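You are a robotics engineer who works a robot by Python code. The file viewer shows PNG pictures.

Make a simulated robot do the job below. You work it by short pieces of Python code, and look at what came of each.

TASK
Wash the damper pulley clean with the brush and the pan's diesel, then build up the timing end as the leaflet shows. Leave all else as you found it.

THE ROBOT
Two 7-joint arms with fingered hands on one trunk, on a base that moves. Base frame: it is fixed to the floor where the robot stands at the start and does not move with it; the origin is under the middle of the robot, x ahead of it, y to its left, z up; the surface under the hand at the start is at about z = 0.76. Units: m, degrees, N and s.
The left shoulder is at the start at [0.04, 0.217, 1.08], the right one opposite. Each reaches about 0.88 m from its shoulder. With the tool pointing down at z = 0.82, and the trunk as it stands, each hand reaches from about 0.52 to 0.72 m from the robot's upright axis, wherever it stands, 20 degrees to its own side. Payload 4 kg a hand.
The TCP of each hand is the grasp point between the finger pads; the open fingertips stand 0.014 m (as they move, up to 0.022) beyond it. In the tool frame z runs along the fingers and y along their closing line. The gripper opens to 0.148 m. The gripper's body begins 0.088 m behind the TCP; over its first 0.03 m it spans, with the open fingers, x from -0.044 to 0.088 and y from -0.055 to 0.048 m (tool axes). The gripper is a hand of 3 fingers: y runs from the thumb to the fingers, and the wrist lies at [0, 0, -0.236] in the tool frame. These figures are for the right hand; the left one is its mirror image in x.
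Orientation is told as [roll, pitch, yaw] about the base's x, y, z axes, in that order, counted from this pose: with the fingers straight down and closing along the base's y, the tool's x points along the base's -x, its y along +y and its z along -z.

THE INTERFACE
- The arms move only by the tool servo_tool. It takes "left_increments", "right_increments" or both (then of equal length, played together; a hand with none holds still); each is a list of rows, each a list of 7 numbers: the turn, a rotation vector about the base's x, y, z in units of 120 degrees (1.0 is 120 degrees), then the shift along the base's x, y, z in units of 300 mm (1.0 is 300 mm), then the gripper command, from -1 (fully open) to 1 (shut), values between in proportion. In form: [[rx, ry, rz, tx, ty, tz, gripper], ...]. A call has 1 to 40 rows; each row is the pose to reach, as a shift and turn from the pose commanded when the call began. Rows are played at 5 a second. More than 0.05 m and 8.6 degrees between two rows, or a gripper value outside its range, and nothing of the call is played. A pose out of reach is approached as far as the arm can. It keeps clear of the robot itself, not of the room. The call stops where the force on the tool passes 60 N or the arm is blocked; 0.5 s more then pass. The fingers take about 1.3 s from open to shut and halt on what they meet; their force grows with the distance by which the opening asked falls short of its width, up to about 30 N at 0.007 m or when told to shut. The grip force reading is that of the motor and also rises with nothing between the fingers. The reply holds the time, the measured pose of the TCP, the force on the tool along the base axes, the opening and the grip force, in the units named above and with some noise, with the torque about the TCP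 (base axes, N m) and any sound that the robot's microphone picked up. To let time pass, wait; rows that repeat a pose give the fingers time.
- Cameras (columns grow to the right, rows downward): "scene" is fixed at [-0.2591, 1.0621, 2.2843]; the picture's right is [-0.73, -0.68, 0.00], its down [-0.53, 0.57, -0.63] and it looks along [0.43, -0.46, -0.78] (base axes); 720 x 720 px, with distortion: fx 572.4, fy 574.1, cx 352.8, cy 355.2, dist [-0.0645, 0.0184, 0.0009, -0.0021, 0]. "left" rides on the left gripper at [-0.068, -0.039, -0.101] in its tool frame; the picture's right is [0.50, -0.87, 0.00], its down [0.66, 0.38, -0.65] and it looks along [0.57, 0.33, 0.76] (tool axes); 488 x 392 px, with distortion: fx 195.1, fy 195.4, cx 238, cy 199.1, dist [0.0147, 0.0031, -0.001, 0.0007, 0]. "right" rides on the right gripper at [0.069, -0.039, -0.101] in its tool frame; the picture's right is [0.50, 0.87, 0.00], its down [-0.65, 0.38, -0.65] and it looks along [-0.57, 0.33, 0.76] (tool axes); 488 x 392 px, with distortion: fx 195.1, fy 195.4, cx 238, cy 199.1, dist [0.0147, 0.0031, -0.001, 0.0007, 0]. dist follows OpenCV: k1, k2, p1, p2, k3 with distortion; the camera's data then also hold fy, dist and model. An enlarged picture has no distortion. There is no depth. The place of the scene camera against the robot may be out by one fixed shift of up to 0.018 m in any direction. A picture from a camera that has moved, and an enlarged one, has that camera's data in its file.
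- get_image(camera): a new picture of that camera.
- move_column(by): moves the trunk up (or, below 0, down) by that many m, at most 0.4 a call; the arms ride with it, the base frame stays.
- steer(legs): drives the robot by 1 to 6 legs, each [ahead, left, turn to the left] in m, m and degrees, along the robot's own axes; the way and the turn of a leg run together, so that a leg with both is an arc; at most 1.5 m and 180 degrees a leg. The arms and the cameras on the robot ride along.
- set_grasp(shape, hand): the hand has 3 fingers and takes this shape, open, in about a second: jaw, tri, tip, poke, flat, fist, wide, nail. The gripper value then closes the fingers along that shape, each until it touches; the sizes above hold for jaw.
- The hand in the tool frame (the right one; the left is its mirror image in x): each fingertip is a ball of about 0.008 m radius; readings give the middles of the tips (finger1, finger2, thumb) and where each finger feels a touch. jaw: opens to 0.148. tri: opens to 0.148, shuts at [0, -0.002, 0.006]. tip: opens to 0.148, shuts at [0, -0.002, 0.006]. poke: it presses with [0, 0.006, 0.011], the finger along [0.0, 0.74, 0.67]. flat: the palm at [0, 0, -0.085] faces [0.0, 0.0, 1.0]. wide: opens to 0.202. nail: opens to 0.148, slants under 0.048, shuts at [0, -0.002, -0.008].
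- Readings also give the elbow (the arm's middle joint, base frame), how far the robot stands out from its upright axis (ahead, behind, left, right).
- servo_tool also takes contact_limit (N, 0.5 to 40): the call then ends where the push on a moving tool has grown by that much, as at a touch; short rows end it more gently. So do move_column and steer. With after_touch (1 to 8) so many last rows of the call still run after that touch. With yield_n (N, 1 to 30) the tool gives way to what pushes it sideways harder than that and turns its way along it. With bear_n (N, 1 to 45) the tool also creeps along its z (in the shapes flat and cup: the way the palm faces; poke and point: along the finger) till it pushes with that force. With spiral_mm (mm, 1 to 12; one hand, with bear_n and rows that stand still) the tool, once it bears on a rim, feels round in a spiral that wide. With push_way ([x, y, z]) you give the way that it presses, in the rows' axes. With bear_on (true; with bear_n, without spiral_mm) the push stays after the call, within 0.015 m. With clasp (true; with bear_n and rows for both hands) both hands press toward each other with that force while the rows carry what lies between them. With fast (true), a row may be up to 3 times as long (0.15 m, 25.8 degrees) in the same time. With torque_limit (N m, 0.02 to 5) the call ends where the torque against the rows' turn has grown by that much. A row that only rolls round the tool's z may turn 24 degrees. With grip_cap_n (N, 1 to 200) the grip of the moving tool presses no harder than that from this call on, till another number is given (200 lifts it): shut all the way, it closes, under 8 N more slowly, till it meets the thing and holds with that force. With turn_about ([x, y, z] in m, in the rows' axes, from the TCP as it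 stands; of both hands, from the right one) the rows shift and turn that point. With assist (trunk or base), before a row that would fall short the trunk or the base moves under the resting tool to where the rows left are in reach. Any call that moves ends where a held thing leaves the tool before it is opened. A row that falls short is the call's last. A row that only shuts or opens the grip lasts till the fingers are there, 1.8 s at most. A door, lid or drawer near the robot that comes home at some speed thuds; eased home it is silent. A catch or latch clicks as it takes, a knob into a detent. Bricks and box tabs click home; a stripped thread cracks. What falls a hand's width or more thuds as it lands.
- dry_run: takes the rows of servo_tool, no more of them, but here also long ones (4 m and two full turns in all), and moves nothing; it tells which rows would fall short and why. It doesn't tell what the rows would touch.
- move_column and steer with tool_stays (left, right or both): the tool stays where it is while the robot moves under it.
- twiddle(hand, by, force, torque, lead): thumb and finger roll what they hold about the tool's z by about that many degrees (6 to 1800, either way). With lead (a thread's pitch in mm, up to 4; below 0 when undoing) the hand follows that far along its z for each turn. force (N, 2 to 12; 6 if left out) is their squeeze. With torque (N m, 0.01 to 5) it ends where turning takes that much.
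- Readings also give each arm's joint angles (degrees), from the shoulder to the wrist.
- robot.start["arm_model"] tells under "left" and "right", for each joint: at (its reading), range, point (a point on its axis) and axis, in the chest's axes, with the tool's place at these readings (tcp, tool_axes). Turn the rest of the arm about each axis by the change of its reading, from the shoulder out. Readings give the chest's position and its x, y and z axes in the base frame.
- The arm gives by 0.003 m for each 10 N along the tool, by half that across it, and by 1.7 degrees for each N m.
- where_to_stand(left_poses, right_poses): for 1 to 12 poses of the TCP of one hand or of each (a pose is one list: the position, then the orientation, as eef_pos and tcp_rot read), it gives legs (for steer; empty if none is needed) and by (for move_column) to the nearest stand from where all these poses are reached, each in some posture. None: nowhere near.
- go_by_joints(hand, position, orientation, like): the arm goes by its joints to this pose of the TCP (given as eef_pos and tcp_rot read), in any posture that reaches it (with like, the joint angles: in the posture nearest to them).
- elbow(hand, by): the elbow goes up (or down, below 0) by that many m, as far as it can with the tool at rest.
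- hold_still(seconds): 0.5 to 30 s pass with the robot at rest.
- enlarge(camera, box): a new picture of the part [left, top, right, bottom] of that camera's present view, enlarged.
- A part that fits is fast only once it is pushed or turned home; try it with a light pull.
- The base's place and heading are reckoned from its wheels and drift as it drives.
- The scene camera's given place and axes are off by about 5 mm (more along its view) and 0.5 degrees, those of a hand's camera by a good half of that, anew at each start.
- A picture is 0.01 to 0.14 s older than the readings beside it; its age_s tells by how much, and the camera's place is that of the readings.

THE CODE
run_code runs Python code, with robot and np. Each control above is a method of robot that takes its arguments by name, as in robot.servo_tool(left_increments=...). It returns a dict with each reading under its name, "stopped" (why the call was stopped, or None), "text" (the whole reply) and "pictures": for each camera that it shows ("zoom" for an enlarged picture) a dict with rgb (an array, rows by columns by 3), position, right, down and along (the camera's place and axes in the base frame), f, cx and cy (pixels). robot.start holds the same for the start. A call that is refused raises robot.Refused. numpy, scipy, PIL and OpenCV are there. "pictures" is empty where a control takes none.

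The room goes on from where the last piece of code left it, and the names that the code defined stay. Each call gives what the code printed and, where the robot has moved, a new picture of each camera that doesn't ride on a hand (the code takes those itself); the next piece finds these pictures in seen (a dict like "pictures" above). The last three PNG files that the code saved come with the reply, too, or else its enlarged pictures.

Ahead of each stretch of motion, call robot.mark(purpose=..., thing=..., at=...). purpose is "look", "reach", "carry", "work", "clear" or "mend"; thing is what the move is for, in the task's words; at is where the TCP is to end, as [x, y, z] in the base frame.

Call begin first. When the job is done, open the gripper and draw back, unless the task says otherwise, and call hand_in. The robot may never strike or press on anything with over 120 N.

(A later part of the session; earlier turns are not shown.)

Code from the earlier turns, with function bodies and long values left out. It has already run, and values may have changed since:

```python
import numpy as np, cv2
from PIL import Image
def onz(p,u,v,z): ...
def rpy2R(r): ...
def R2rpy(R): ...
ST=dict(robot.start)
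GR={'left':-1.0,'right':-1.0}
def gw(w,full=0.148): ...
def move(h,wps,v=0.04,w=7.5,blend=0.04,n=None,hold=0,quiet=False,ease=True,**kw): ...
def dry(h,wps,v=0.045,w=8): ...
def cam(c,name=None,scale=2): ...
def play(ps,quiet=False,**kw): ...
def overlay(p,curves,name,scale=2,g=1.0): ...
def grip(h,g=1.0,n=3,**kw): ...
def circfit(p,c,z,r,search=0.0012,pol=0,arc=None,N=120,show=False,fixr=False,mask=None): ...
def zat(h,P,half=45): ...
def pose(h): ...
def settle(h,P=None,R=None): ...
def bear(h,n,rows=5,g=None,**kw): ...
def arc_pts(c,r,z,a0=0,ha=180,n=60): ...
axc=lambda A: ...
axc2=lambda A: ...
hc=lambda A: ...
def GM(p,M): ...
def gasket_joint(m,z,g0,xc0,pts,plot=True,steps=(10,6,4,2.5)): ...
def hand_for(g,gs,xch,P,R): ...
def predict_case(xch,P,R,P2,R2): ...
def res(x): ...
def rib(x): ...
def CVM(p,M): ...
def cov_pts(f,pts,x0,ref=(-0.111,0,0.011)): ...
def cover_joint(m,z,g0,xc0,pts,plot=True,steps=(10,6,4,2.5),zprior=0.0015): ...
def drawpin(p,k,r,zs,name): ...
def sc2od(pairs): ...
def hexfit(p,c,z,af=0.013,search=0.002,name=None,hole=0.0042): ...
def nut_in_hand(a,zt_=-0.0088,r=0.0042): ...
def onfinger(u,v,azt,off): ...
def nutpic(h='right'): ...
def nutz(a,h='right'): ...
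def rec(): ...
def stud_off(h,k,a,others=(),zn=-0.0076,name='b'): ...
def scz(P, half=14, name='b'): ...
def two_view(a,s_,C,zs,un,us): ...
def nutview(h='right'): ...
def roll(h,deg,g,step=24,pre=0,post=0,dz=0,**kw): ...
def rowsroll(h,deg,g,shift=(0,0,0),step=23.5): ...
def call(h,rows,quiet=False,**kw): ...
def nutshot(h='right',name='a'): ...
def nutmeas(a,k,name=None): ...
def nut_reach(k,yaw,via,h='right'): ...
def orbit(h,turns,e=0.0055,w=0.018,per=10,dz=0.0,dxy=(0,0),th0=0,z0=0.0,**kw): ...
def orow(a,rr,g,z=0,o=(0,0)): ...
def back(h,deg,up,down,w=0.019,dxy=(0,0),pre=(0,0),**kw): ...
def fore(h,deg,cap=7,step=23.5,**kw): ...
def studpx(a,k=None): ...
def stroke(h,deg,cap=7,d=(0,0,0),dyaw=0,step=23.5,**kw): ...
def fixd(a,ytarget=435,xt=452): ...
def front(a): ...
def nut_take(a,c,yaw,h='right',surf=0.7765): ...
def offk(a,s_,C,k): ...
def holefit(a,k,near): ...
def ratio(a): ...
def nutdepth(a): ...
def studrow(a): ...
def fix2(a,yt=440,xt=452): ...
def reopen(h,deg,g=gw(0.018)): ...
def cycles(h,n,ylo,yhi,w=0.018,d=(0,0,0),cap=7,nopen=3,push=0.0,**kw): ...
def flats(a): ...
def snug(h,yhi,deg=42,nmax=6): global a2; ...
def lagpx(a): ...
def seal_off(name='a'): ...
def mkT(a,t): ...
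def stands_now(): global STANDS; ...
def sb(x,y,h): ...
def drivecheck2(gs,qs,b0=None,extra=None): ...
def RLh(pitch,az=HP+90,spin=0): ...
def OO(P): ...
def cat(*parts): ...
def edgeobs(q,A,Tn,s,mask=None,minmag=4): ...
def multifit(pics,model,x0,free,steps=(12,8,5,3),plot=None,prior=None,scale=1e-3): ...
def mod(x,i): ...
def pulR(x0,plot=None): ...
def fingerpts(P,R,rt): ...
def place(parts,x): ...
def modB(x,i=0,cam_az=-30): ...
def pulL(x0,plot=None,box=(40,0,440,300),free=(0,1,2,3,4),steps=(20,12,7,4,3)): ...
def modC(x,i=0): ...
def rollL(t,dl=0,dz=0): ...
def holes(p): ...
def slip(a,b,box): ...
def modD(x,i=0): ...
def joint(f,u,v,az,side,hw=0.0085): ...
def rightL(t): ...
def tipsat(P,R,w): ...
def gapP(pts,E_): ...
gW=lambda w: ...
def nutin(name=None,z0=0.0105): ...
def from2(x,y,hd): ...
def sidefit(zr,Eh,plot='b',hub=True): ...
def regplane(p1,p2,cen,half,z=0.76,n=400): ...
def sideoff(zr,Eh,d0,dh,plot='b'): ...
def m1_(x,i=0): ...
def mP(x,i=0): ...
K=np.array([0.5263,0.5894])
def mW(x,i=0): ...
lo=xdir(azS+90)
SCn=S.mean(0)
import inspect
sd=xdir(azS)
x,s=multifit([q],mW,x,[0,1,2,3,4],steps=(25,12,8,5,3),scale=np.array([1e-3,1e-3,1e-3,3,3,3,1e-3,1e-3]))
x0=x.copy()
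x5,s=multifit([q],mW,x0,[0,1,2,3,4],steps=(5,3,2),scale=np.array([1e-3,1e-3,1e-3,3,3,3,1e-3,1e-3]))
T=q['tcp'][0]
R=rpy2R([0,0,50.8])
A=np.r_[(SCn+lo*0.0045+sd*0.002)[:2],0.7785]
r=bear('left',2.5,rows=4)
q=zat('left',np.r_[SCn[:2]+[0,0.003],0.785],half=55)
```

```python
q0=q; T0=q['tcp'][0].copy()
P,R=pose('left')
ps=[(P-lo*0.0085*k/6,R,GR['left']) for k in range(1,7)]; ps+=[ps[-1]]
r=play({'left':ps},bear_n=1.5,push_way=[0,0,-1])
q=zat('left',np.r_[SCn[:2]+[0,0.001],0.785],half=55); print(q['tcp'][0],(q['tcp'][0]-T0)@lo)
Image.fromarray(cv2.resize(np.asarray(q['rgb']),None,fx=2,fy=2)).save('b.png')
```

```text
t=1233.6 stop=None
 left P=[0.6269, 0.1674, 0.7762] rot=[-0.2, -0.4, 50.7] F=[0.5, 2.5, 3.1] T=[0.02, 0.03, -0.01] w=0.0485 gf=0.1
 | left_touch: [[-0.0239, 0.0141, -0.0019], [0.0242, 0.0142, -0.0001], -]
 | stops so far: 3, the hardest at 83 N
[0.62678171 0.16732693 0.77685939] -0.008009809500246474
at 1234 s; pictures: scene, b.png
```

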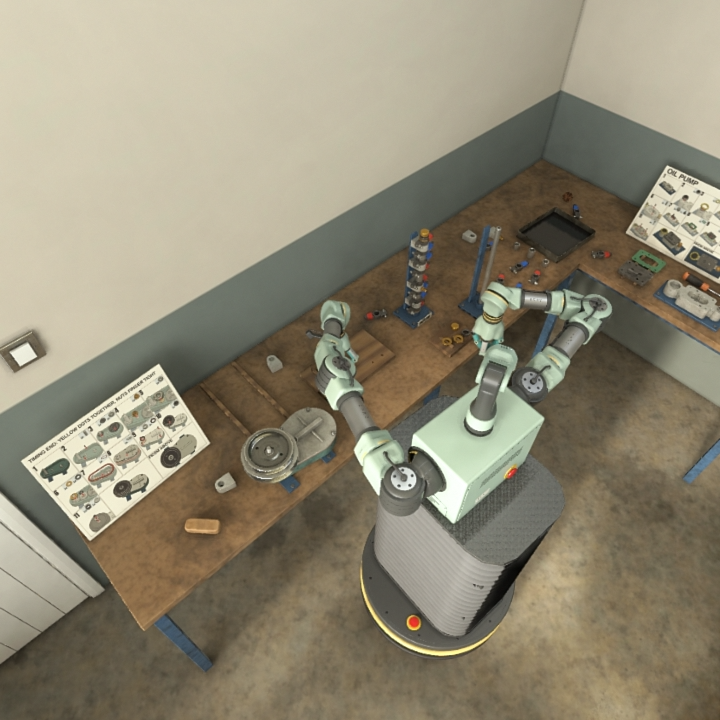

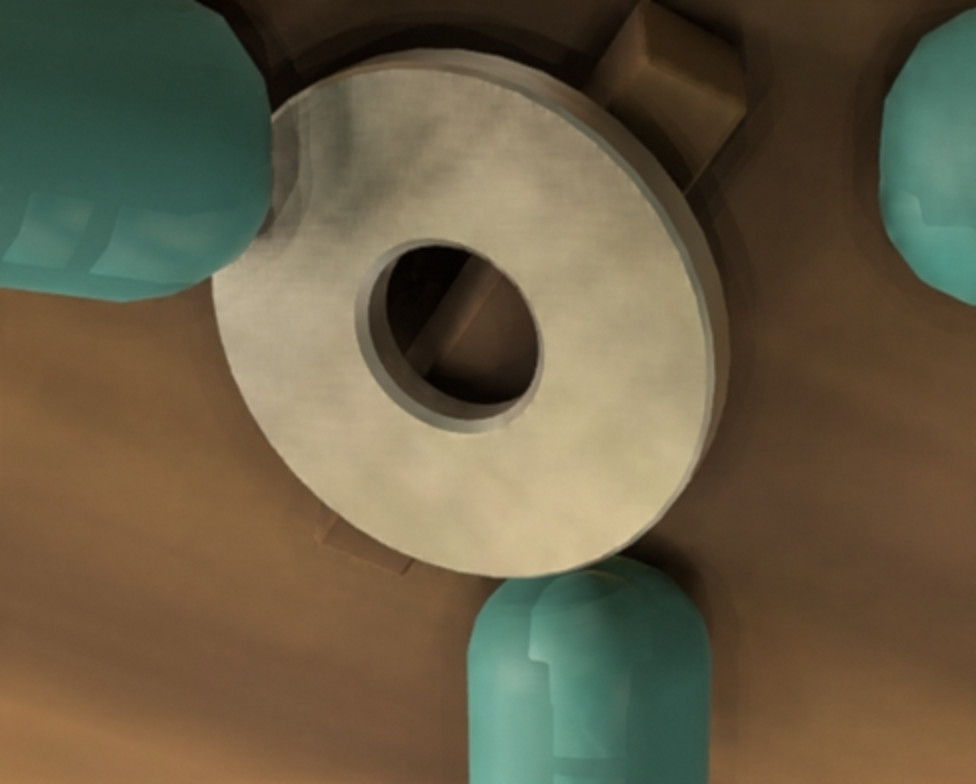

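```python
def stickfit(q,pts,z=0.7845):
    c=[onz(q,u[0]/2,u[1]/2,z) for u in pts]
    return [ (float(np.round(((k-SCn)@lo)*1000,1)),float(np.round(((k-SCn)@sd)*1000,1))) for k in c]
print(stickfit(q,[(652,62),(747,108),(320,543),(402,574)]))
x0=x5.copy(); x0[2]=0.7877; x0[:2]=onz(q,452/2,335/2,0.7877)[:2]; x0[3:5]=[-26,4]
x6,s=multifit([q],mW,x0,[0,1,2,3,4],steps=(8,5,3,2),scale=np.array([1e-3,1e-3,1e-3,3,3,3,1e-3,1e-3])); print(x6,s,(x6[:3]-SCn)@lo,(x6[:3]-SCn)@sd)
T=q['tcp'][0]; print((T-SCn)@lo,(T-SCn)@sd, ST['left_fingertips'])
overlay(q,[mW(x6)[0]],'b',scale=2)
```

```text
[(4.5, 27.5), (-2.3, 27.8), (4.8, -20.3), (-2.2, -20.2)]
[ 6.29047172e-01  1.77735531e-01  7.85762991e-01 -2.54300362e+01
  4.66574884e+00  0.00000000e+00  1.88581465e-02  6.45408458e-03] n [85] med 0.26 good 1.00 0.005868973516156572 0.003540227569635898
-0.00477062824978842 0.0030204134004429848 [[-0.0289, 0.017, -0.0077], [0.0268, 0.0154, -0.0079], [0.0003, -0.0308, -0.0075]]
at 1234 s; pictures: b.png
```

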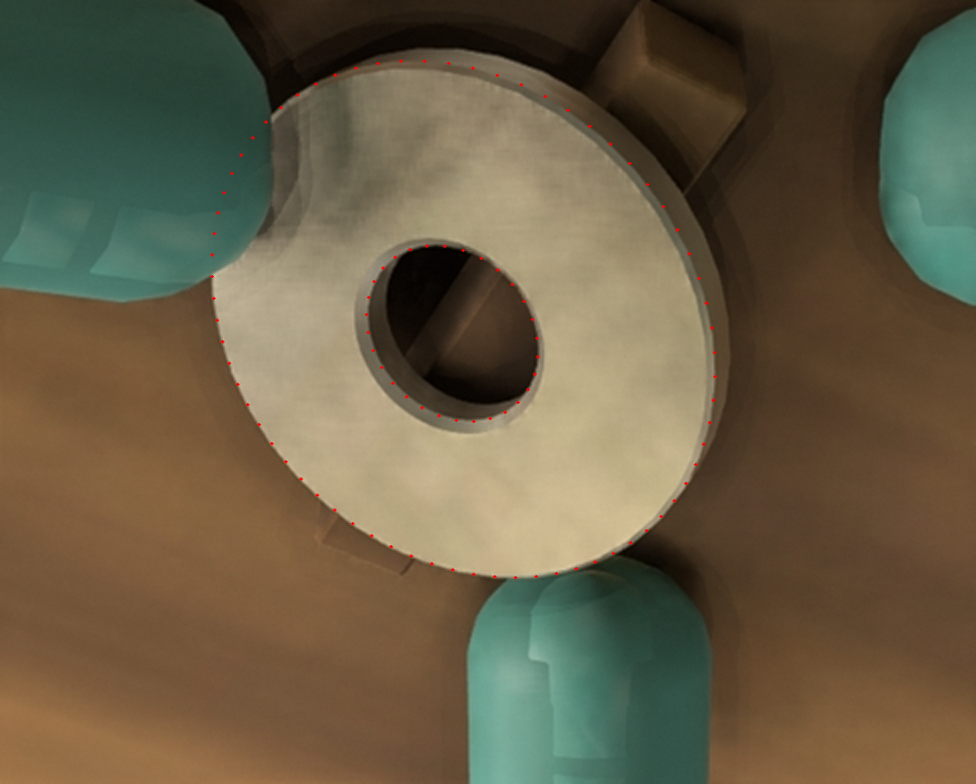

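```python
settle('left',*q['tcp']); P,R=pose('left')
SCq=SCn+lo*0.0012+sd*0.0036
print(ST['left_joints'] if 'left_joints' in ST else [k for k in ST if 'joint' in k])
YW=-9.2
C=SCq.copy()
wps=[(np.r_[(C-lo*0.001)[:2],0.783],R,gw(0.054)),(np.r_[(C+lo*0.002)[:2],0.790],[0,0,35],gw(0.056)),(np.r_[(C+lo*0.002)[:2],0.790],[0,0,YW+12],gw(0.056)),(np.r_[(C+lo*0.002)[:2],0.784],[0,0,YW],gw(0.052))]
```

```text
['left_joint angles', 'right_joint angles', "left joints allow a turn about the tool's z of", "right joints allow a turn about the tool's z of"]
at 1234 s; pictures: none, as the robot has not moved
```

```python
print(ST['left_joint angles'],ST["left joints allow a turn about the tool's z of"])
dry('left',wps)
robot.mark(purpose='reach',thing='washer',at=[float(v) for v in wps[-1][0]])
r=move('left',wps,v=0.006,w=8,blend=0.003)
q=zat('left',np.r_[SCq[:2],0.785],half=60); print(q['tcp'][0])
x7,s=multifit([q],mW,x6,[0,1,2,3,4],steps=(20,12,8,5,3,2),scale=np.array([1e-3,1e-3,1e-3,3,3,3,1e-3,1e-3])); print(x7,s,(x7[:3]-SCn)@lo,(x7[:3]-SCn)@sd)
overlay(q,[mW(x7)[0]],'b',scale=2)
```

```text
[90.9, -9.9, -113.7, 36.7, -97.6, 91.3, -9.3] [160.0, -180.0]
dry: every row is in reach
left fingertips at the last pose, as now bent (base frame): [[0.659, 0.187, 0.791], [0.603, 0.195, 0.791], [0.622, 0.145, 0.791]]
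t=1236.3 stop=None
 left P=[0.6277, 0.1747, 0.7814] rot=[0.2, 0.2, -9.1] F=[0.0, -0.4, 0.5] T=[0.03, -0.02, 0.02] w=0.0521 gf=0.2
 | stops so far: 3, the hardest at 83 N
[0.62787984 0.17361877 0.78286483]
[ 6.27282980e-01  1.78468190e-01  7.84410564e-01 -2.41708517e+01
  4.44997656e+00  0.00000000e+00  1.88581465e-02  6.45408458e-03] n [100] med 0.23 good 0.71 0.006300992286575915 0.0016794421638831008
at 1236 s; pictures: scene, b.png
```

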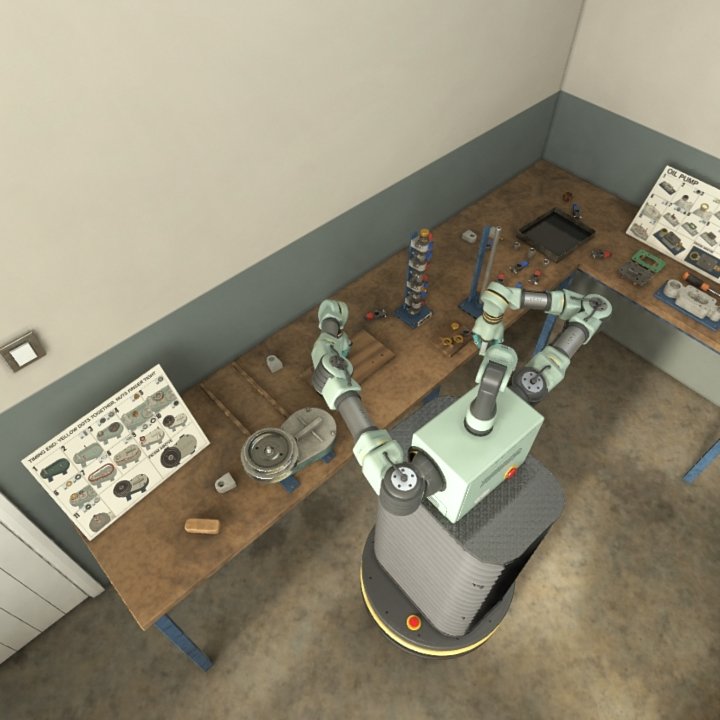

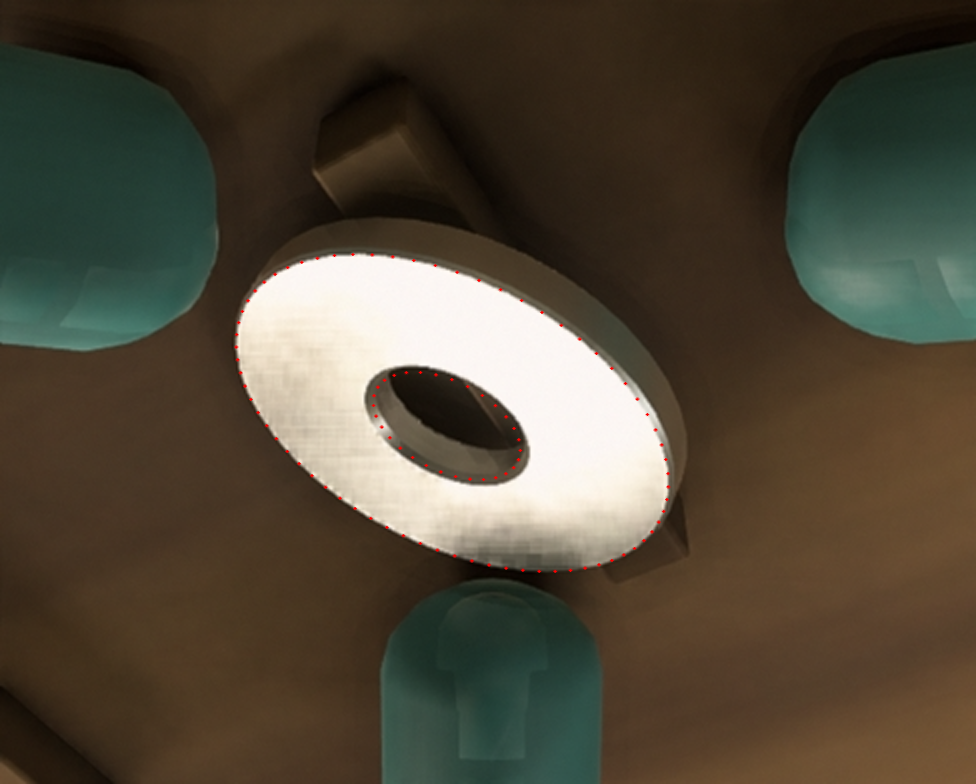

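```python
sf=np.array(stickfit(q,[(316,170),(398,126),(615,582),(688,553)])); print(sf, sf.mean(0))
print(stickfit(q,[(407,77)],0.7765))
T=q['tcp'][0]; print((T-SCn)@lo,(T-SCn)@sd)
x0=x7.copy(); x0[2]=0.786; x0[:2]=onz(q,448/2,424/2,0.786)[:2]
print((x0[:3]-SCn)@lo,(x0[:3]-SCn)@sd)
```

```text
[[  2.2  26.8]
 [ -4.8  26.9]
 [  2.2 -21.1]
 [ -4.9 -21. ]] [-1.325  2.9  ]
[(-4.9, 26.5)]
0.0016161545332935643 0.0030670308559144505
0.0052662028071968695 0.0029184881490559133
at 1236 s; pictures: none, as the robot has not moved
```

```python
settle('left',*q['tcp']); R=rpy2R([0,0,YW]); SCq=SCn-lo*0.0013+sd*0.0029
def at(d,z): return np.r_[(SCq+lo*d)[:2],z]
robot.mark(purpose='work',thing='washer',at=[float(v) for v in at(0,0.7775)])
ps=[(at(0.003,0.780),R,gw(0.048)),(at(0.003,0.7775),R,gw(0.048)),(at(0.002,0.7775),R,gw(0.0445)),(at(0.001,0.7775),R,gw(0.0445)),(at(0,0.7775),R,gw(0.039)),(at(-0.001,0.7775),R,gw(0.039)),(at(-0.002,0.7775),R,gw(0.039)),(at(-0.002,0.7775),R,gw(0.039))]
r=play({'left':ps}); print(r['left_fingertips'])
q=zat('left',np.r_[SCq[:2],0.785],half=60); print(q['tcp'][0],(q['tcp'][0]-SCq)@lo)
Image.fromarray(cv2.resize(np.asarray(q['rgb']),None,fx=2,fy=2)).save('b.png')
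```

```text
t=1238.2 stop=None
 left P=[0.6272, 0.1693, 0.776] rot=[0.2, 0.1, -9.1] F=[0.4, 1.0, 0.8] T=[-0.03, 0.05, 0.01] w=0.0391 gf=0.0
 | left_touch: [[-0.0192, 0.0101, -0.0092], [0.0208, 0.0098, -0.008], -]
 | stops so far: 3, the hardest at 83 N
[[-0.0243, 0.0143, -0.008], [0.0236, 0.014, -0.0073], [0.0003, -0.028, -0.0077]]
[0.62730303 0.1696374  0.77735995] -0.001105838901608256
at 1238 s; pictures: scene, b.png
```

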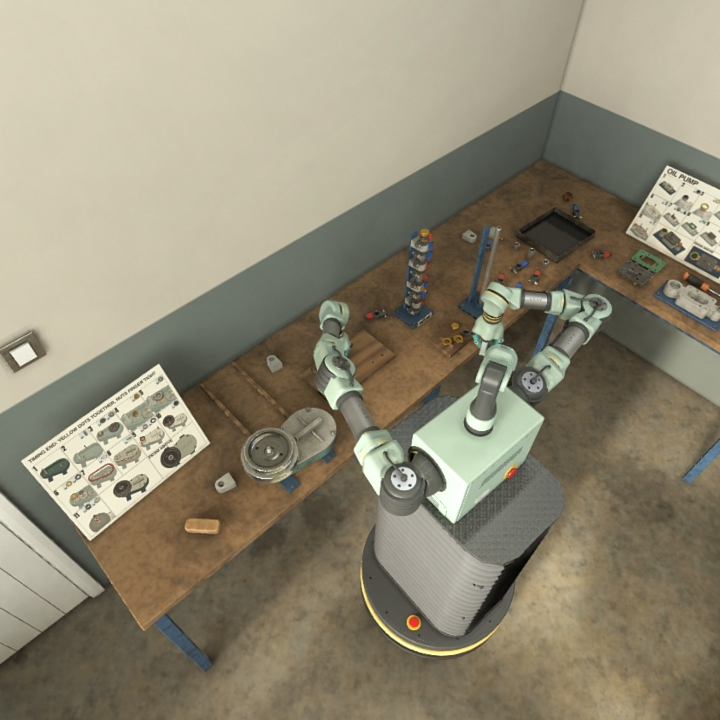

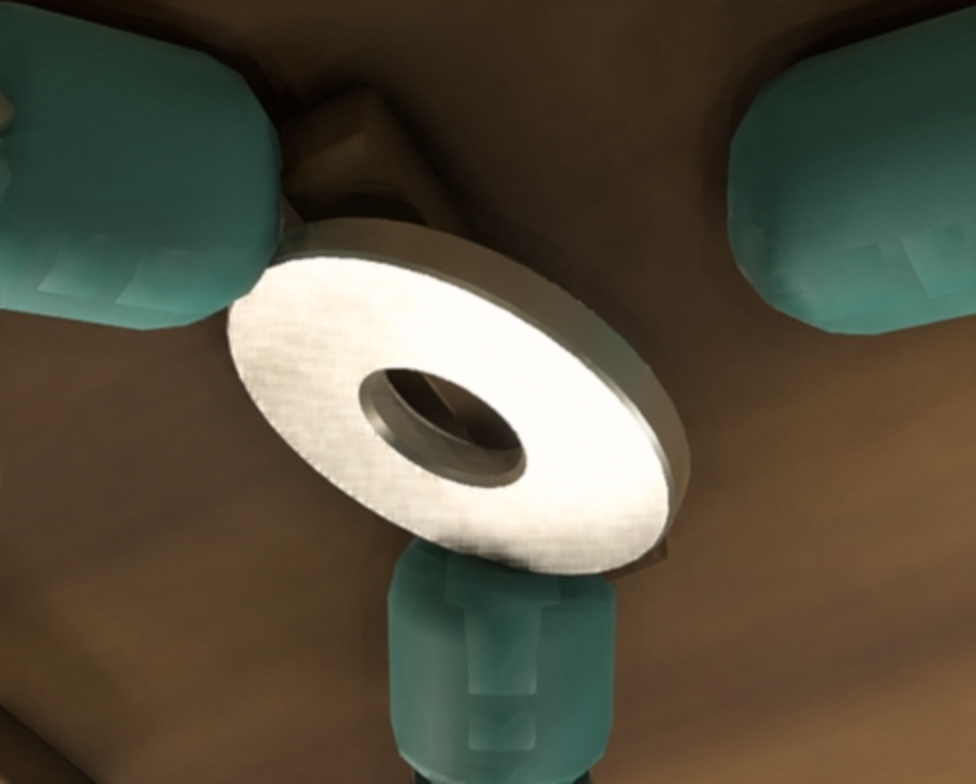

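```python
print(stickfit(q,[(363,135),(667,556)]), stickfit(q,[(372,87)],0.7765))
x0=x7.copy(); x0[2]=0.786; x0[:2]=onz(q,442/2,426/2,0.786)[:2]; x0[3:5]=[-28,5]
x8,s=multifit([q],mW,x0,[0,1,2,3,4],steps=(12,8,5,3,2),scale=np.array([1e-3,1e-3,1e-3,3,3,3,1e-3,1e-3])); print(x8,s,(x8[:3]-SCn)@lo,(x8[:3]-SCn)@sd)
T=q['tcp'][0]; print((T-SCn)@lo,(T-SCn)@sd)
overlay(q,[mW(x8)[0]],'b',scale=2)
```

```text
[(-5.1, 26.7), (-5.1, -21.1)] [(-4.8, 26.0)]
[ 6.27387383e-01  1.75471969e-01  7.86163325e-01 -2.75597230e+01
  5.01612227e+00  0.00000000e+00  1.88581465e-02  6.45408458e-03] n [92] med 0.25 good 0.66 0.003362907679950726 0.0022760110236679175
-0.0024058389016082377 0.003153986910167239
at 1238 s; pictures: b.png
```

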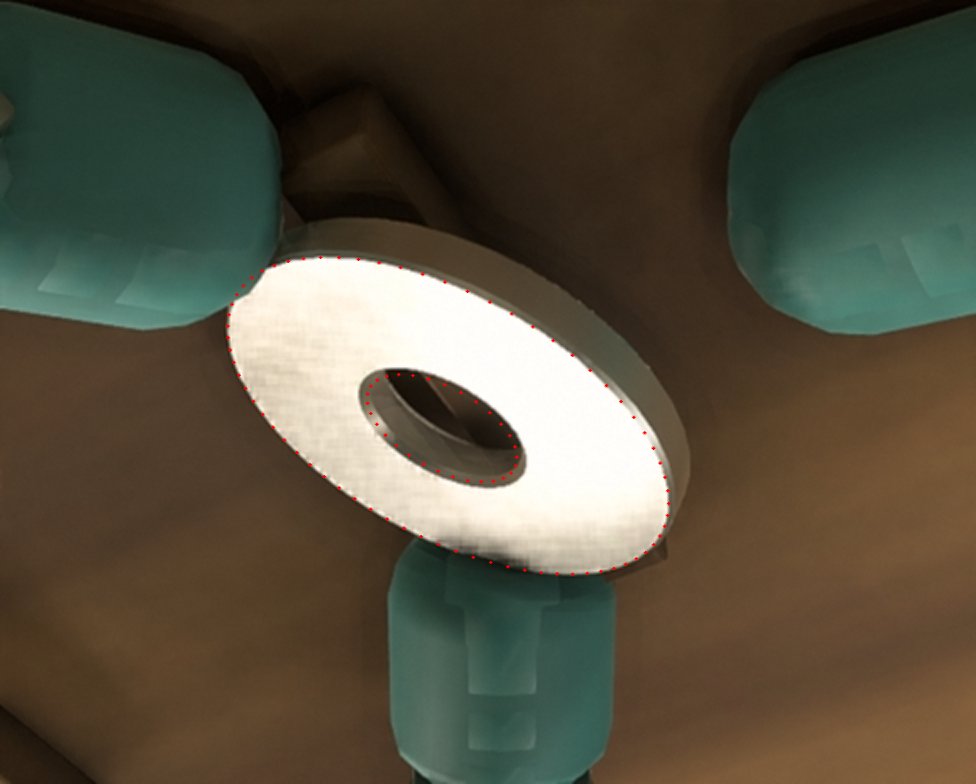

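```python
P,R=pose('left')
ps=[(P,R,gw(0.0352))]*3+[(P+lo*0.0008,R,gw(0.046))]*3
r=play({'left':ps}); print(r['left_fingertips'])
q=zat('left',np.r_[SCq[:2],0.785],half=60); print(q['tcp'][0],(q['tcp'][0]-SCq)@lo)
Image.fromarray(cv2.resize(np.asarray(q['rgb']),None,fx=2,fy=2)).save('b.png')
```

```text
t=1240.5 stop=None
 left P=[0.6268, 0.1709, 0.7755] rot=[0.2, 0.2, -9.1] F=[0.3, 0.1, -0.1] T=[-0.01, 0.01, 0.03] w=0.0471 gf=0.1
 | left_mean force: [0.08, 0.14, -0.08]
 | stops so far: 3, the hardest at 83 N
[[-0.0274, 0.0161, -0.0082], [0.0263, 0.0152, -0.0088], [0.0004, -0.0311, -0.0084]]
[0.62728411 0.17226495 0.77733444] 0.00148269178569158
at 1241 s; pictures: scene, b.png
```

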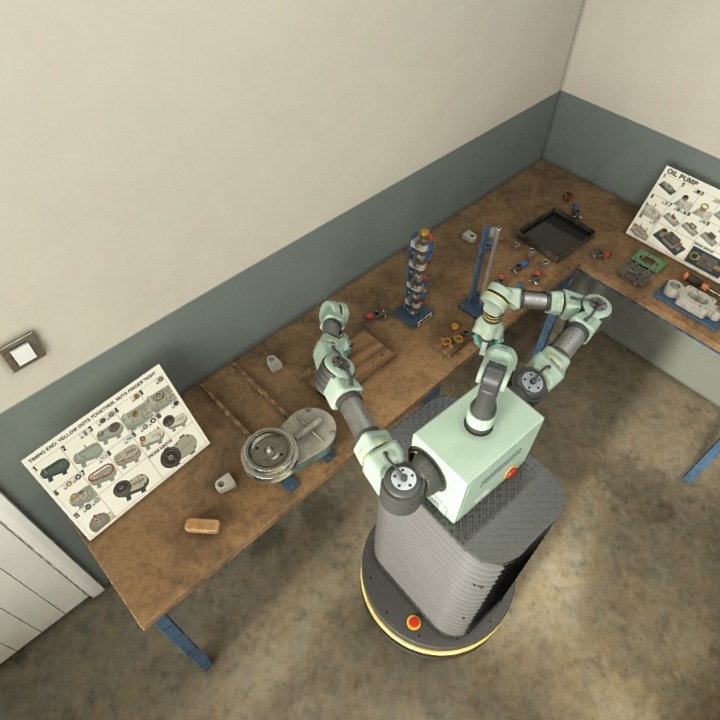

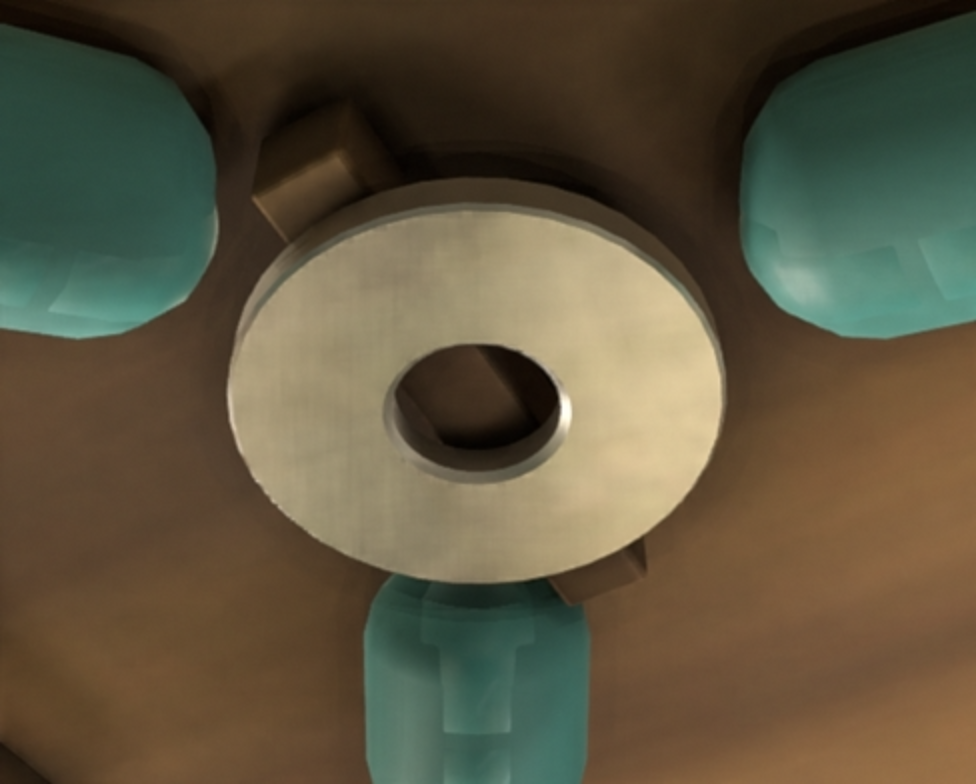

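```python
x0=x8.copy(); x0[2]=0.7875; x0[:2]=onz(q,478/2,411/2,0.7875)[:2]; x0[3:5]=[0,0]
x9,s=multifit([q],mW,x0,[0,1,2,3,4],steps=(12,8,5,3,2),scale=np.array([1e-3,1e-3,1e-3,3,3,3,1e-3,1e-3])); print(x9,s)
T,Rt=q['tcp']; print('in tool',Rt.T@(x9[:3]-T), stickfit(q,[(253,197),(340,152),(572,604),(646,573)]),(T-SCn)@lo)
overlay(q,[mW(x9)[0]],'b',scale=2)
```

```text
[0.62729703 0.17201449 0.78640652 0.29194043 0.45549611 0.
 0.01885815 0.00645408] n [98] med 0.30 good 0.93
in tool [-3.80649730e-05 -2.16236470e-04 -9.07288397e-03] [(4.5, 26.1), (-2.7, 26.2), (4.3, -22.1), (-3.0, -21.8)] 0.00018269178569159812
at 1241 s; pictures: b.png
```

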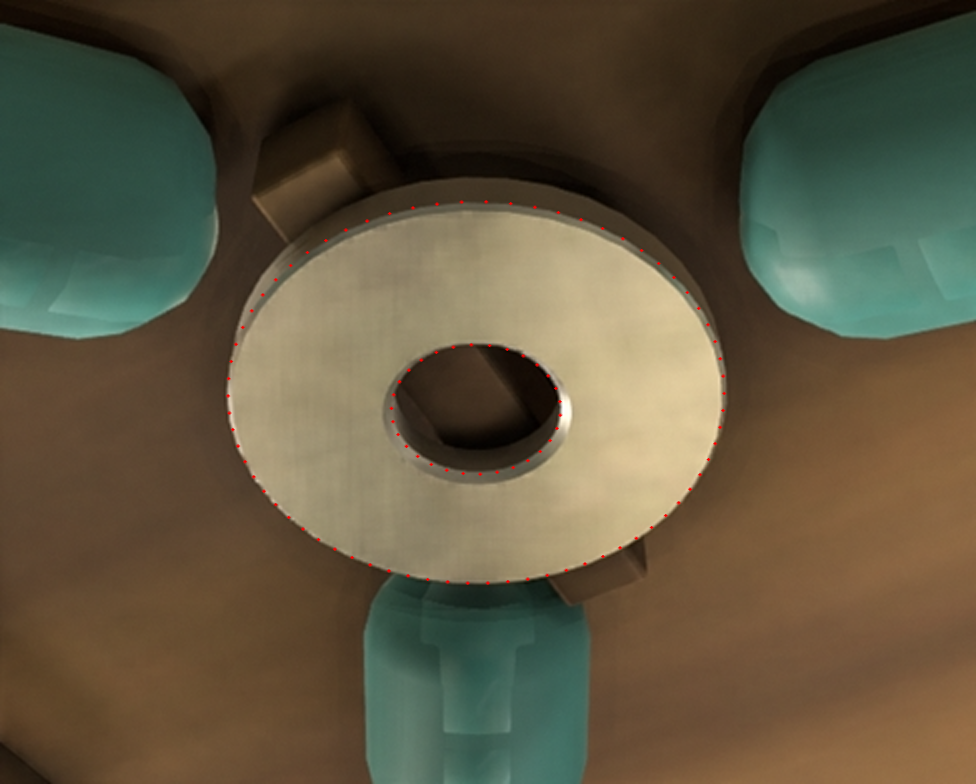

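```python
robot.mark(purpose='reach',thing='washer',at=[float(v) for v in pose('left')[0]])
r=grip('left',1.0,n=2,grip_cap_n=5)
P,R=pose('left')
robot.mark(purpose='carry',thing='washer',at=[float(K[0]),float(K[1]),0.93])
r=play({'left':[(P+[0,0,z],R,1.0) for z in (0.004,0.011,0.02)]}); print(r['left_fingertips'])
q=zat('left',pose('left')[0]+[0,0,0.009],half=60)
T,Rt=q['tcp']; x0=x9.copy(); x0[:3]=T+Rt@np.array([0,0,-0.009])
xa,s=multifit([q],mW,x0,[0,1,2,3,4],steps=(12,8,5,3,2),scale=np.array([1e-3,1e-3,1e-3,3,3,3,1e-3,1e-3])); print(xa,s,Rt.T@(xa[:3]-T))
overlay(q,[mW(xa)[0]],'b',scale=2); print(K)
```

```text
t=1241.7 stop=None
 left P=[0.6285, 0.171, 0.776] rot=[0.2, 0.2, -9.1] F=[0.4, 0.2, -0.3] T=[0.0, 0.04, 0.01] w=0.0358 gf=4.9
 | left_mean force: [0.04, 0.46, 0.17]
 | left_touch: [[-0.0156, 0.0089, -0.0078], [0.0166, 0.0095, -0.0093], [0.0005, -0.0189, -0.0093]]
 | stops so far: 3, the hardest at 83 N
 tips [[-0.0206, 0.012, -0.0089], [0.0221, 0.012, -0.0094], [0.0004, -0.0247, -0.0084]]
t=1242.8 stop=None
 left P=[0.6272, 0.1724, 0.7951] rot=[0.2, 0.1, -9.1] F=[0.8, -0.1, 0.4] T=[-0.01, 0.01, -0.03] w=0.0351 gf=4.8
 | left_touch: [[-0.0163, 0.0097, -0.0077], [0.0161, 0.0098, -0.0099], [0.0, -0.0193, -0.0081]]
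 | stops so far: 3, the hardest at 83 N
[[-0.0206, 0.012, -0.0089], [0.021, 0.0109, -0.0093], [0.0005, -0.0261, -0.0083]]
[ 0.62663028  0.17094111  0.80646827 -0.575809   -0.95651216  0.
  0.01885815  0.00645408] n [76] med 0.47 good 0.71 [ 0.00036832 -0.00090035 -0.00929762]
[0.5263 0.5894]
at 1243 s; pictures: scene, b.png
```

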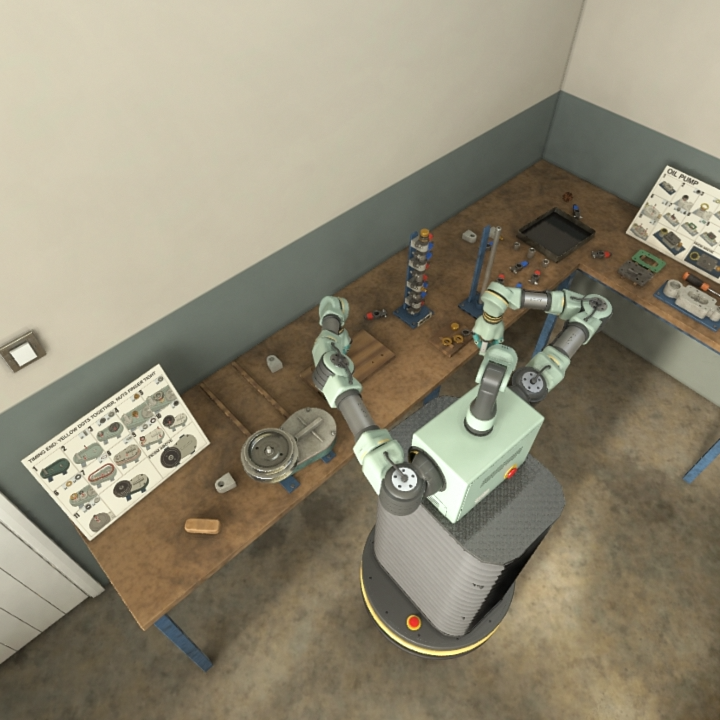

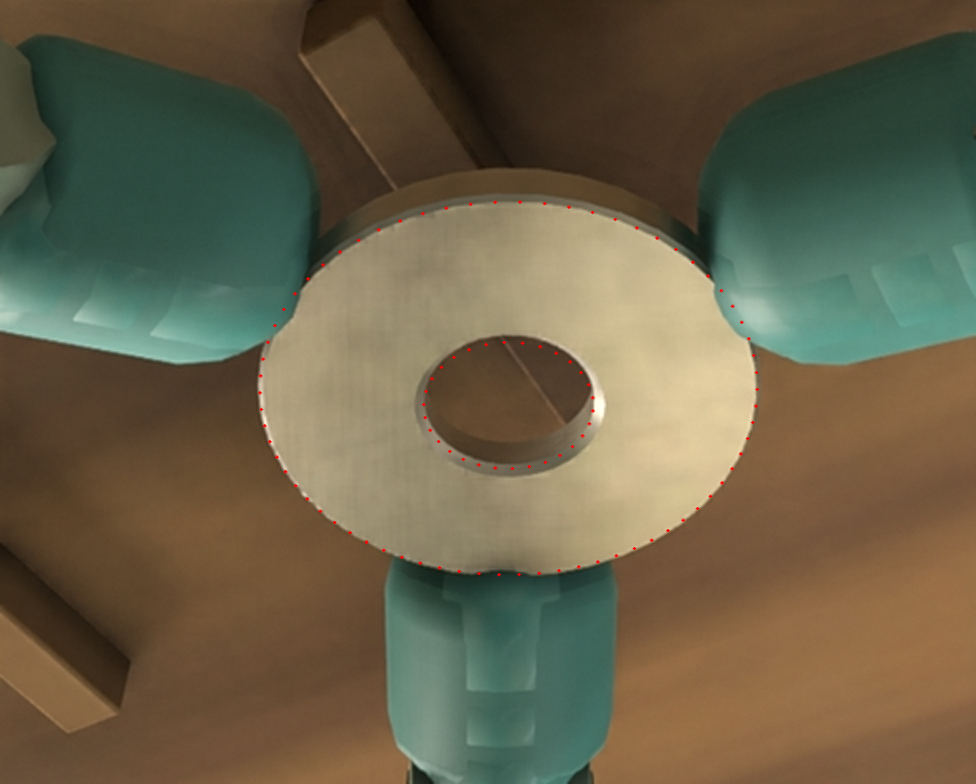

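```python
WIN=np.array([0.0003,-0.0008,-0.0090])
wps=[([0.622,0.19,0.87],[0,0,-5],1.0),([0.56,0.45,0.95],[0,0,10],1.0),([K[0],K[1]-0.01,0.945],[0,0,15],1.0),([K[0],K[1],0.928],[0,0,15],1.0)]
dry('left',wps)
r=move('left',wps,v=0.035,blend=0.04)
q=zat('left',np.r_[K,0.905],half=75)
overlay(q,[arc_pts(K,0.005,0.901,n=30)[0],arc_pts(K,0.055,0.893,n=80)[0]],'b',scale=2)
p=cam('left','a')
```

```text
dry: every row is in reach
left fingertips at the last pose, as now bent (base frame): [[0.543, 0.605, 0.939], [0.502, 0.594, 0.939], [0.532, 0.563, 0.939]]
t=1247.4 stop=None
 left P=[0.5267, 0.5891, 0.9327] rot=[-0.3, 0.0, 14.7] F=[0.4, 0.3, 0.6] T=[0.05, -0.01, 0.0] w=0.0342 gf=5.3
 | left_touch: [[-0.0163, 0.0086, -0.008], [0.0163, 0.0092, -0.0086], [0.0004, -0.0196, -0.0093]]
 | stops so far: 3, the hardest at 83 N
at 1247 s; pictures: scene, b.png, a.png
```

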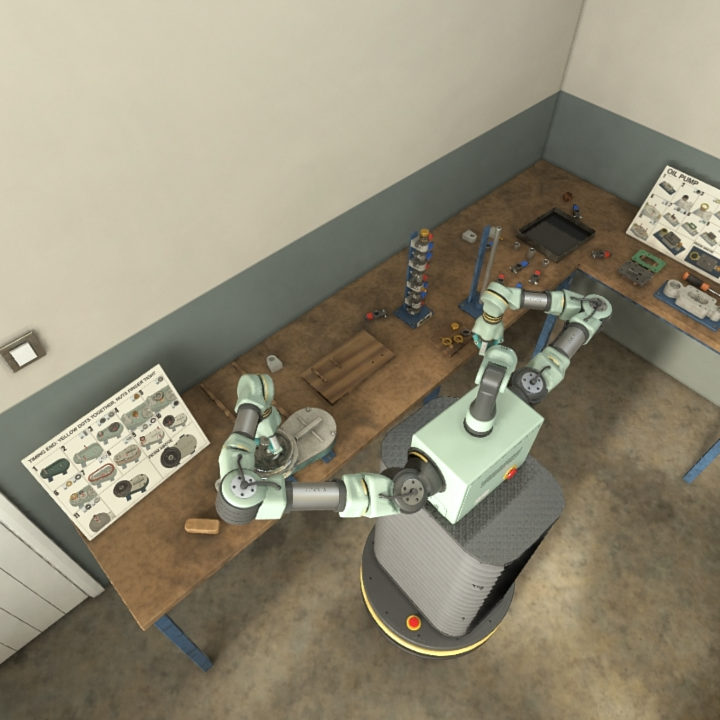

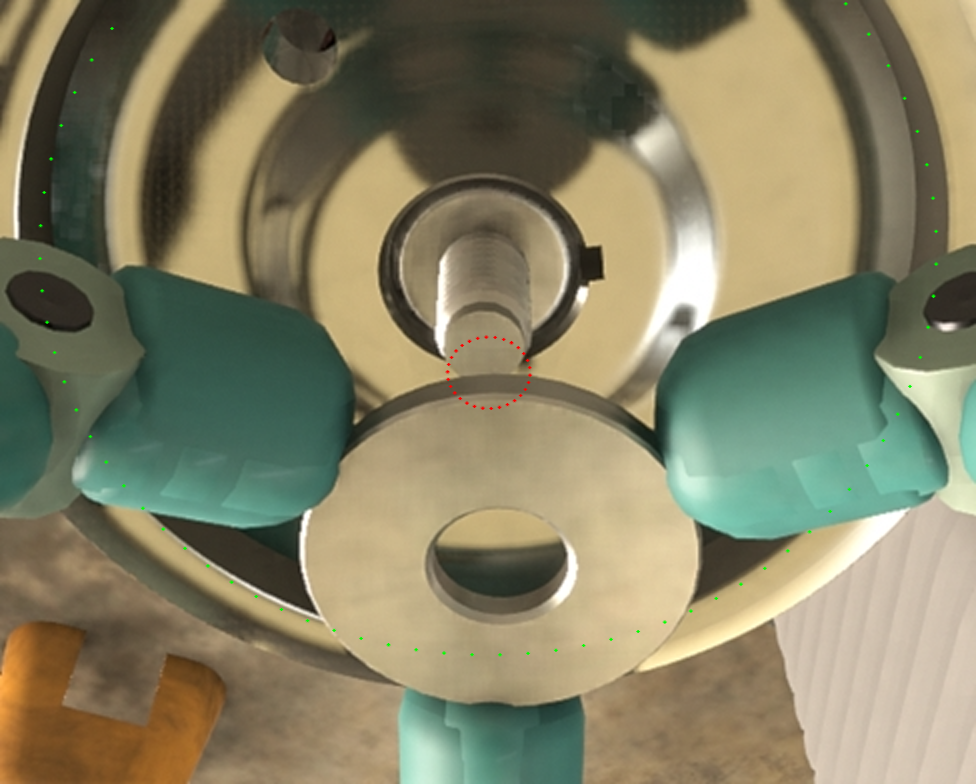

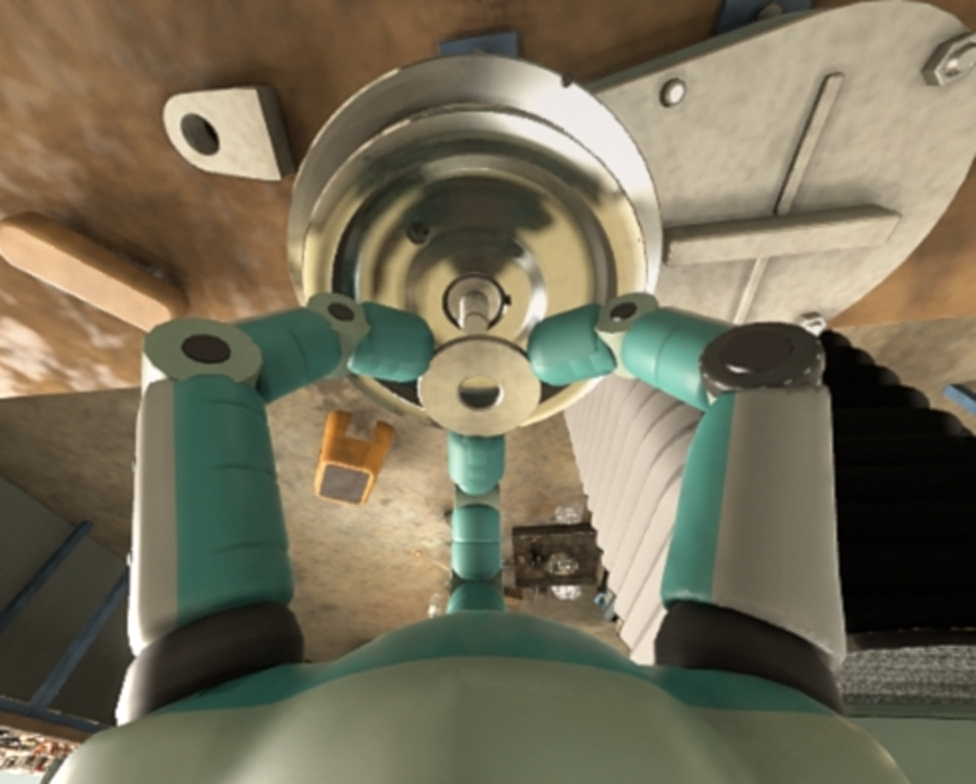

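```python
q=zat('left',np.r_[K,0.905],half=48)
print(q['tcp'][0],q['read'][0])
Image.fromarray(cv2.resize(np.asarray(q['rgb']),None,fx=2,fy=2,interpolation=cv2.INTER_CUBIC)).save('b.png')
```

```text
[0.52886388 0.58852745 0.93264676] [0.5267 0.5891 0.9327]
at 1247 s; pictures: b.png
```

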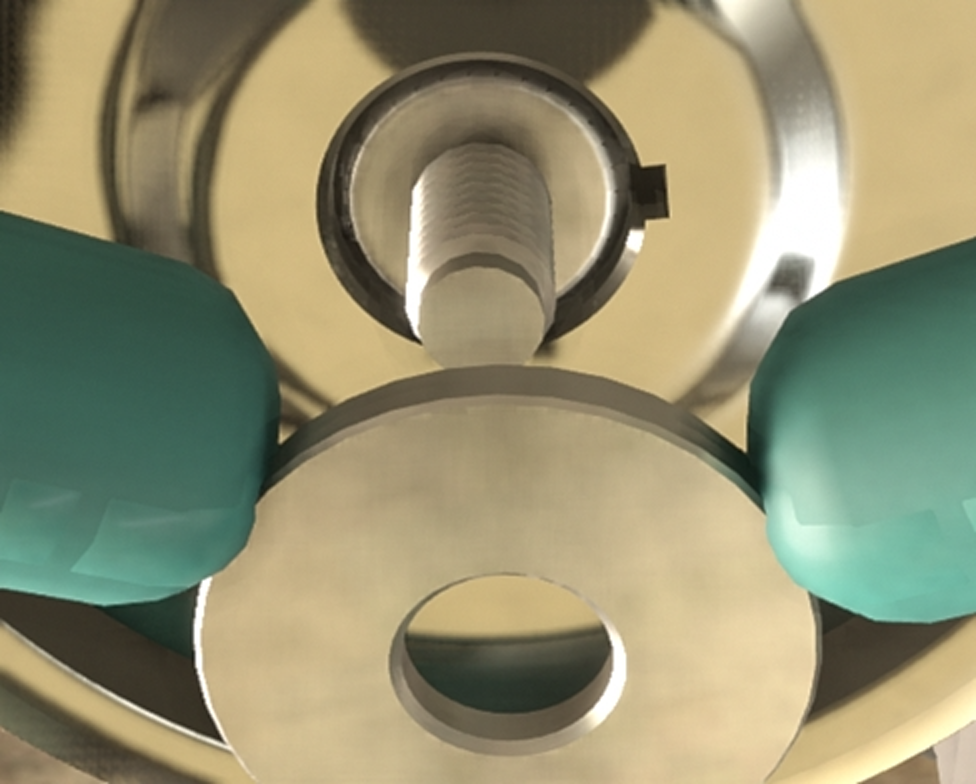

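```python
def rs(q,u,v,z): return onz(q,u/2,v/2,z)
for z in (0.899,0.901,0.903):
    c,r_,g=circfit(q,rs(q,481,322,z),z,0.005,search=0.0006); c2,r2,g2=circfit(q,rs(q,481,205,z-0.0185),z-0.0185,0.0143,search=0.001)
    print(z,c,r_,g,c2,r2,g2)
T,Rt=q['tcp']; x0=xa.copy(); x0[:3]=T+Rt@WIN; x0[3:5]=0
xb,s=multifit([q],mW,x0,[0,1,2,3,4],steps=(20,12,8,5,3,2),scale=np.array([1e-3,1e-3,1e-3,3,3,3,1e-3,1e-3])); print(xb,s,Rt.T@(xb[:3]-T), R2rpy(Rt))
overlay(q,[mW(xb)[0],arc_pts(c,r_,c[2],n=30)[0],arc_pts(c2,r2,c2[2],n=50)[0]],'b',scale=2)
```

```text
0.899 [0.52870429 0.58935291 0.899     ] 0.004950037950810588 0.68 [0.52870837 0.58930458 0.8805    ] 0.013968822067181627 0.78
0.901 [0.52983121 0.58903867 0.901     ] 0.004876487389073406 0.68 [0.52969722 0.58902892 0.8825    ] 0.013785118159604688 0.78
0.903 [0.53094953 0.58872836 0.903     ] 0.004808013048719497 0.68 [0.53068932 0.58875707 0.8845    ] 0.013603854979281118 0.78
[ 0.53010782  0.58731643  0.94204967 -0.87018721  0.35283702  0.
  0.01885815  0.00645408] n [63] med 0.23 good 0.95 [-0.0009066  -0.00152857 -0.00939522] [-0.25126143 -0.06826965 14.7196893 ]
at 1247 s; pictures: b.png
```

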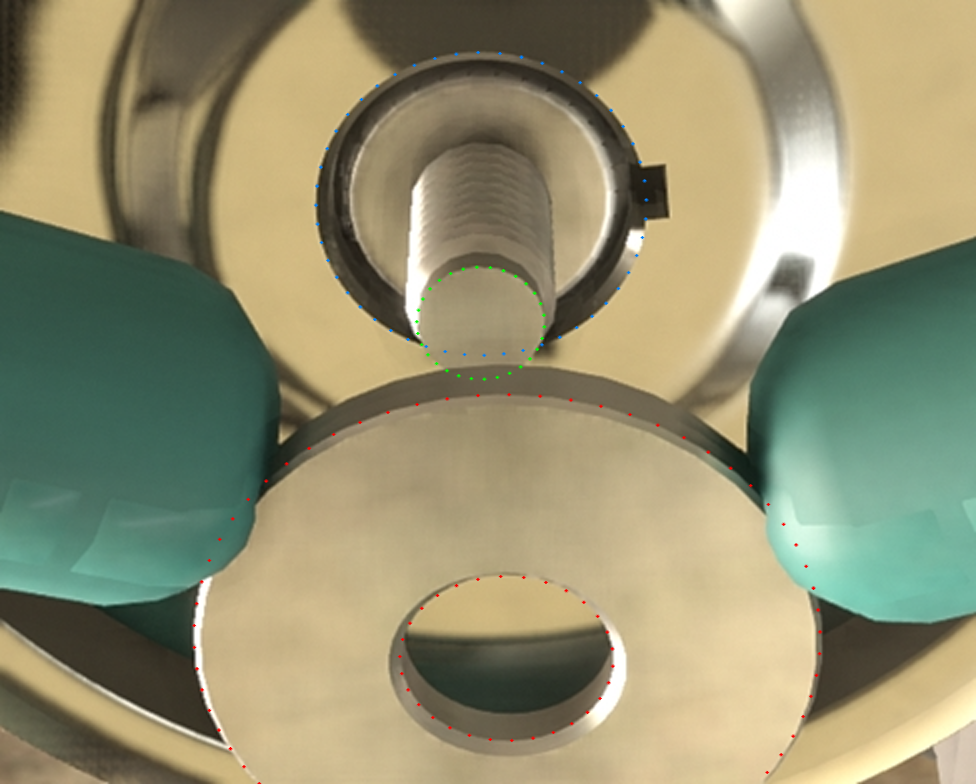

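```python
settle('left',*q['tcp']); P,R=pose('left')
d=np.array([-0.0006,0.0018,0]); tg=np.r_[(P+d)[:2],0.8972]
robot.mark(purpose='carry',thing='washer',at=[float(tg[0]),float(tg[1]),0.8825])
r=move('left',[(tg,rpy2R([0,0,14.7]),1.0)],v=0.012,hold=1)
q=zat('left',np.r_[K,0.903],half=48); T,Rt=q['tcp']; x0=xb.copy(); x0[:3]=T+Rt@np.array([-0.0009,-0.0015,-0.0094])
xc,s=multifit([q],mW,x0,[0,1,2,3,4],steps=(12,8,5,3,2),scale=np.array([1e-3,1e-3,1e-3,3,3,3,1e-3,1e-3])); print(xc,s,Rt.T@(xc[:3]-T), T)
overlay(q,[mW(xc)[0],arc_pts(xc[:2],0.005,0.901,n=30)[0],arc_pts(xc[:2],0.0139,0.8825,n=50)[0]],'b',scale=2)
```

```text
t=1248.9 stop=None
 left P=[0.5254, 0.5907, 0.8951] rot=[-0.3, 0.0, 14.6] F=[-0.7, -0.7, -0.2] T=[0.0, -0.01, 0.01] w=0.0345 gf=4.7
 | left_touch: [[-0.0165, 0.0089, -0.008], [0.0151, 0.009, -0.0092], [0.001, -0.0199, -0.0089]]
 | stops so far: 3, the hardest at 83 N
[ 0.52670704  0.58745845  0.90521004  0.09697157 -0.37164064  0.
  0.01885815  0.00645408] n [73] med 0.45 good 0.82 [-0.0002705  -0.00179018 -0.00958337] [0.52601685 0.58907876 0.89561749]
at 1249 s; pictures: scene, b.png
```

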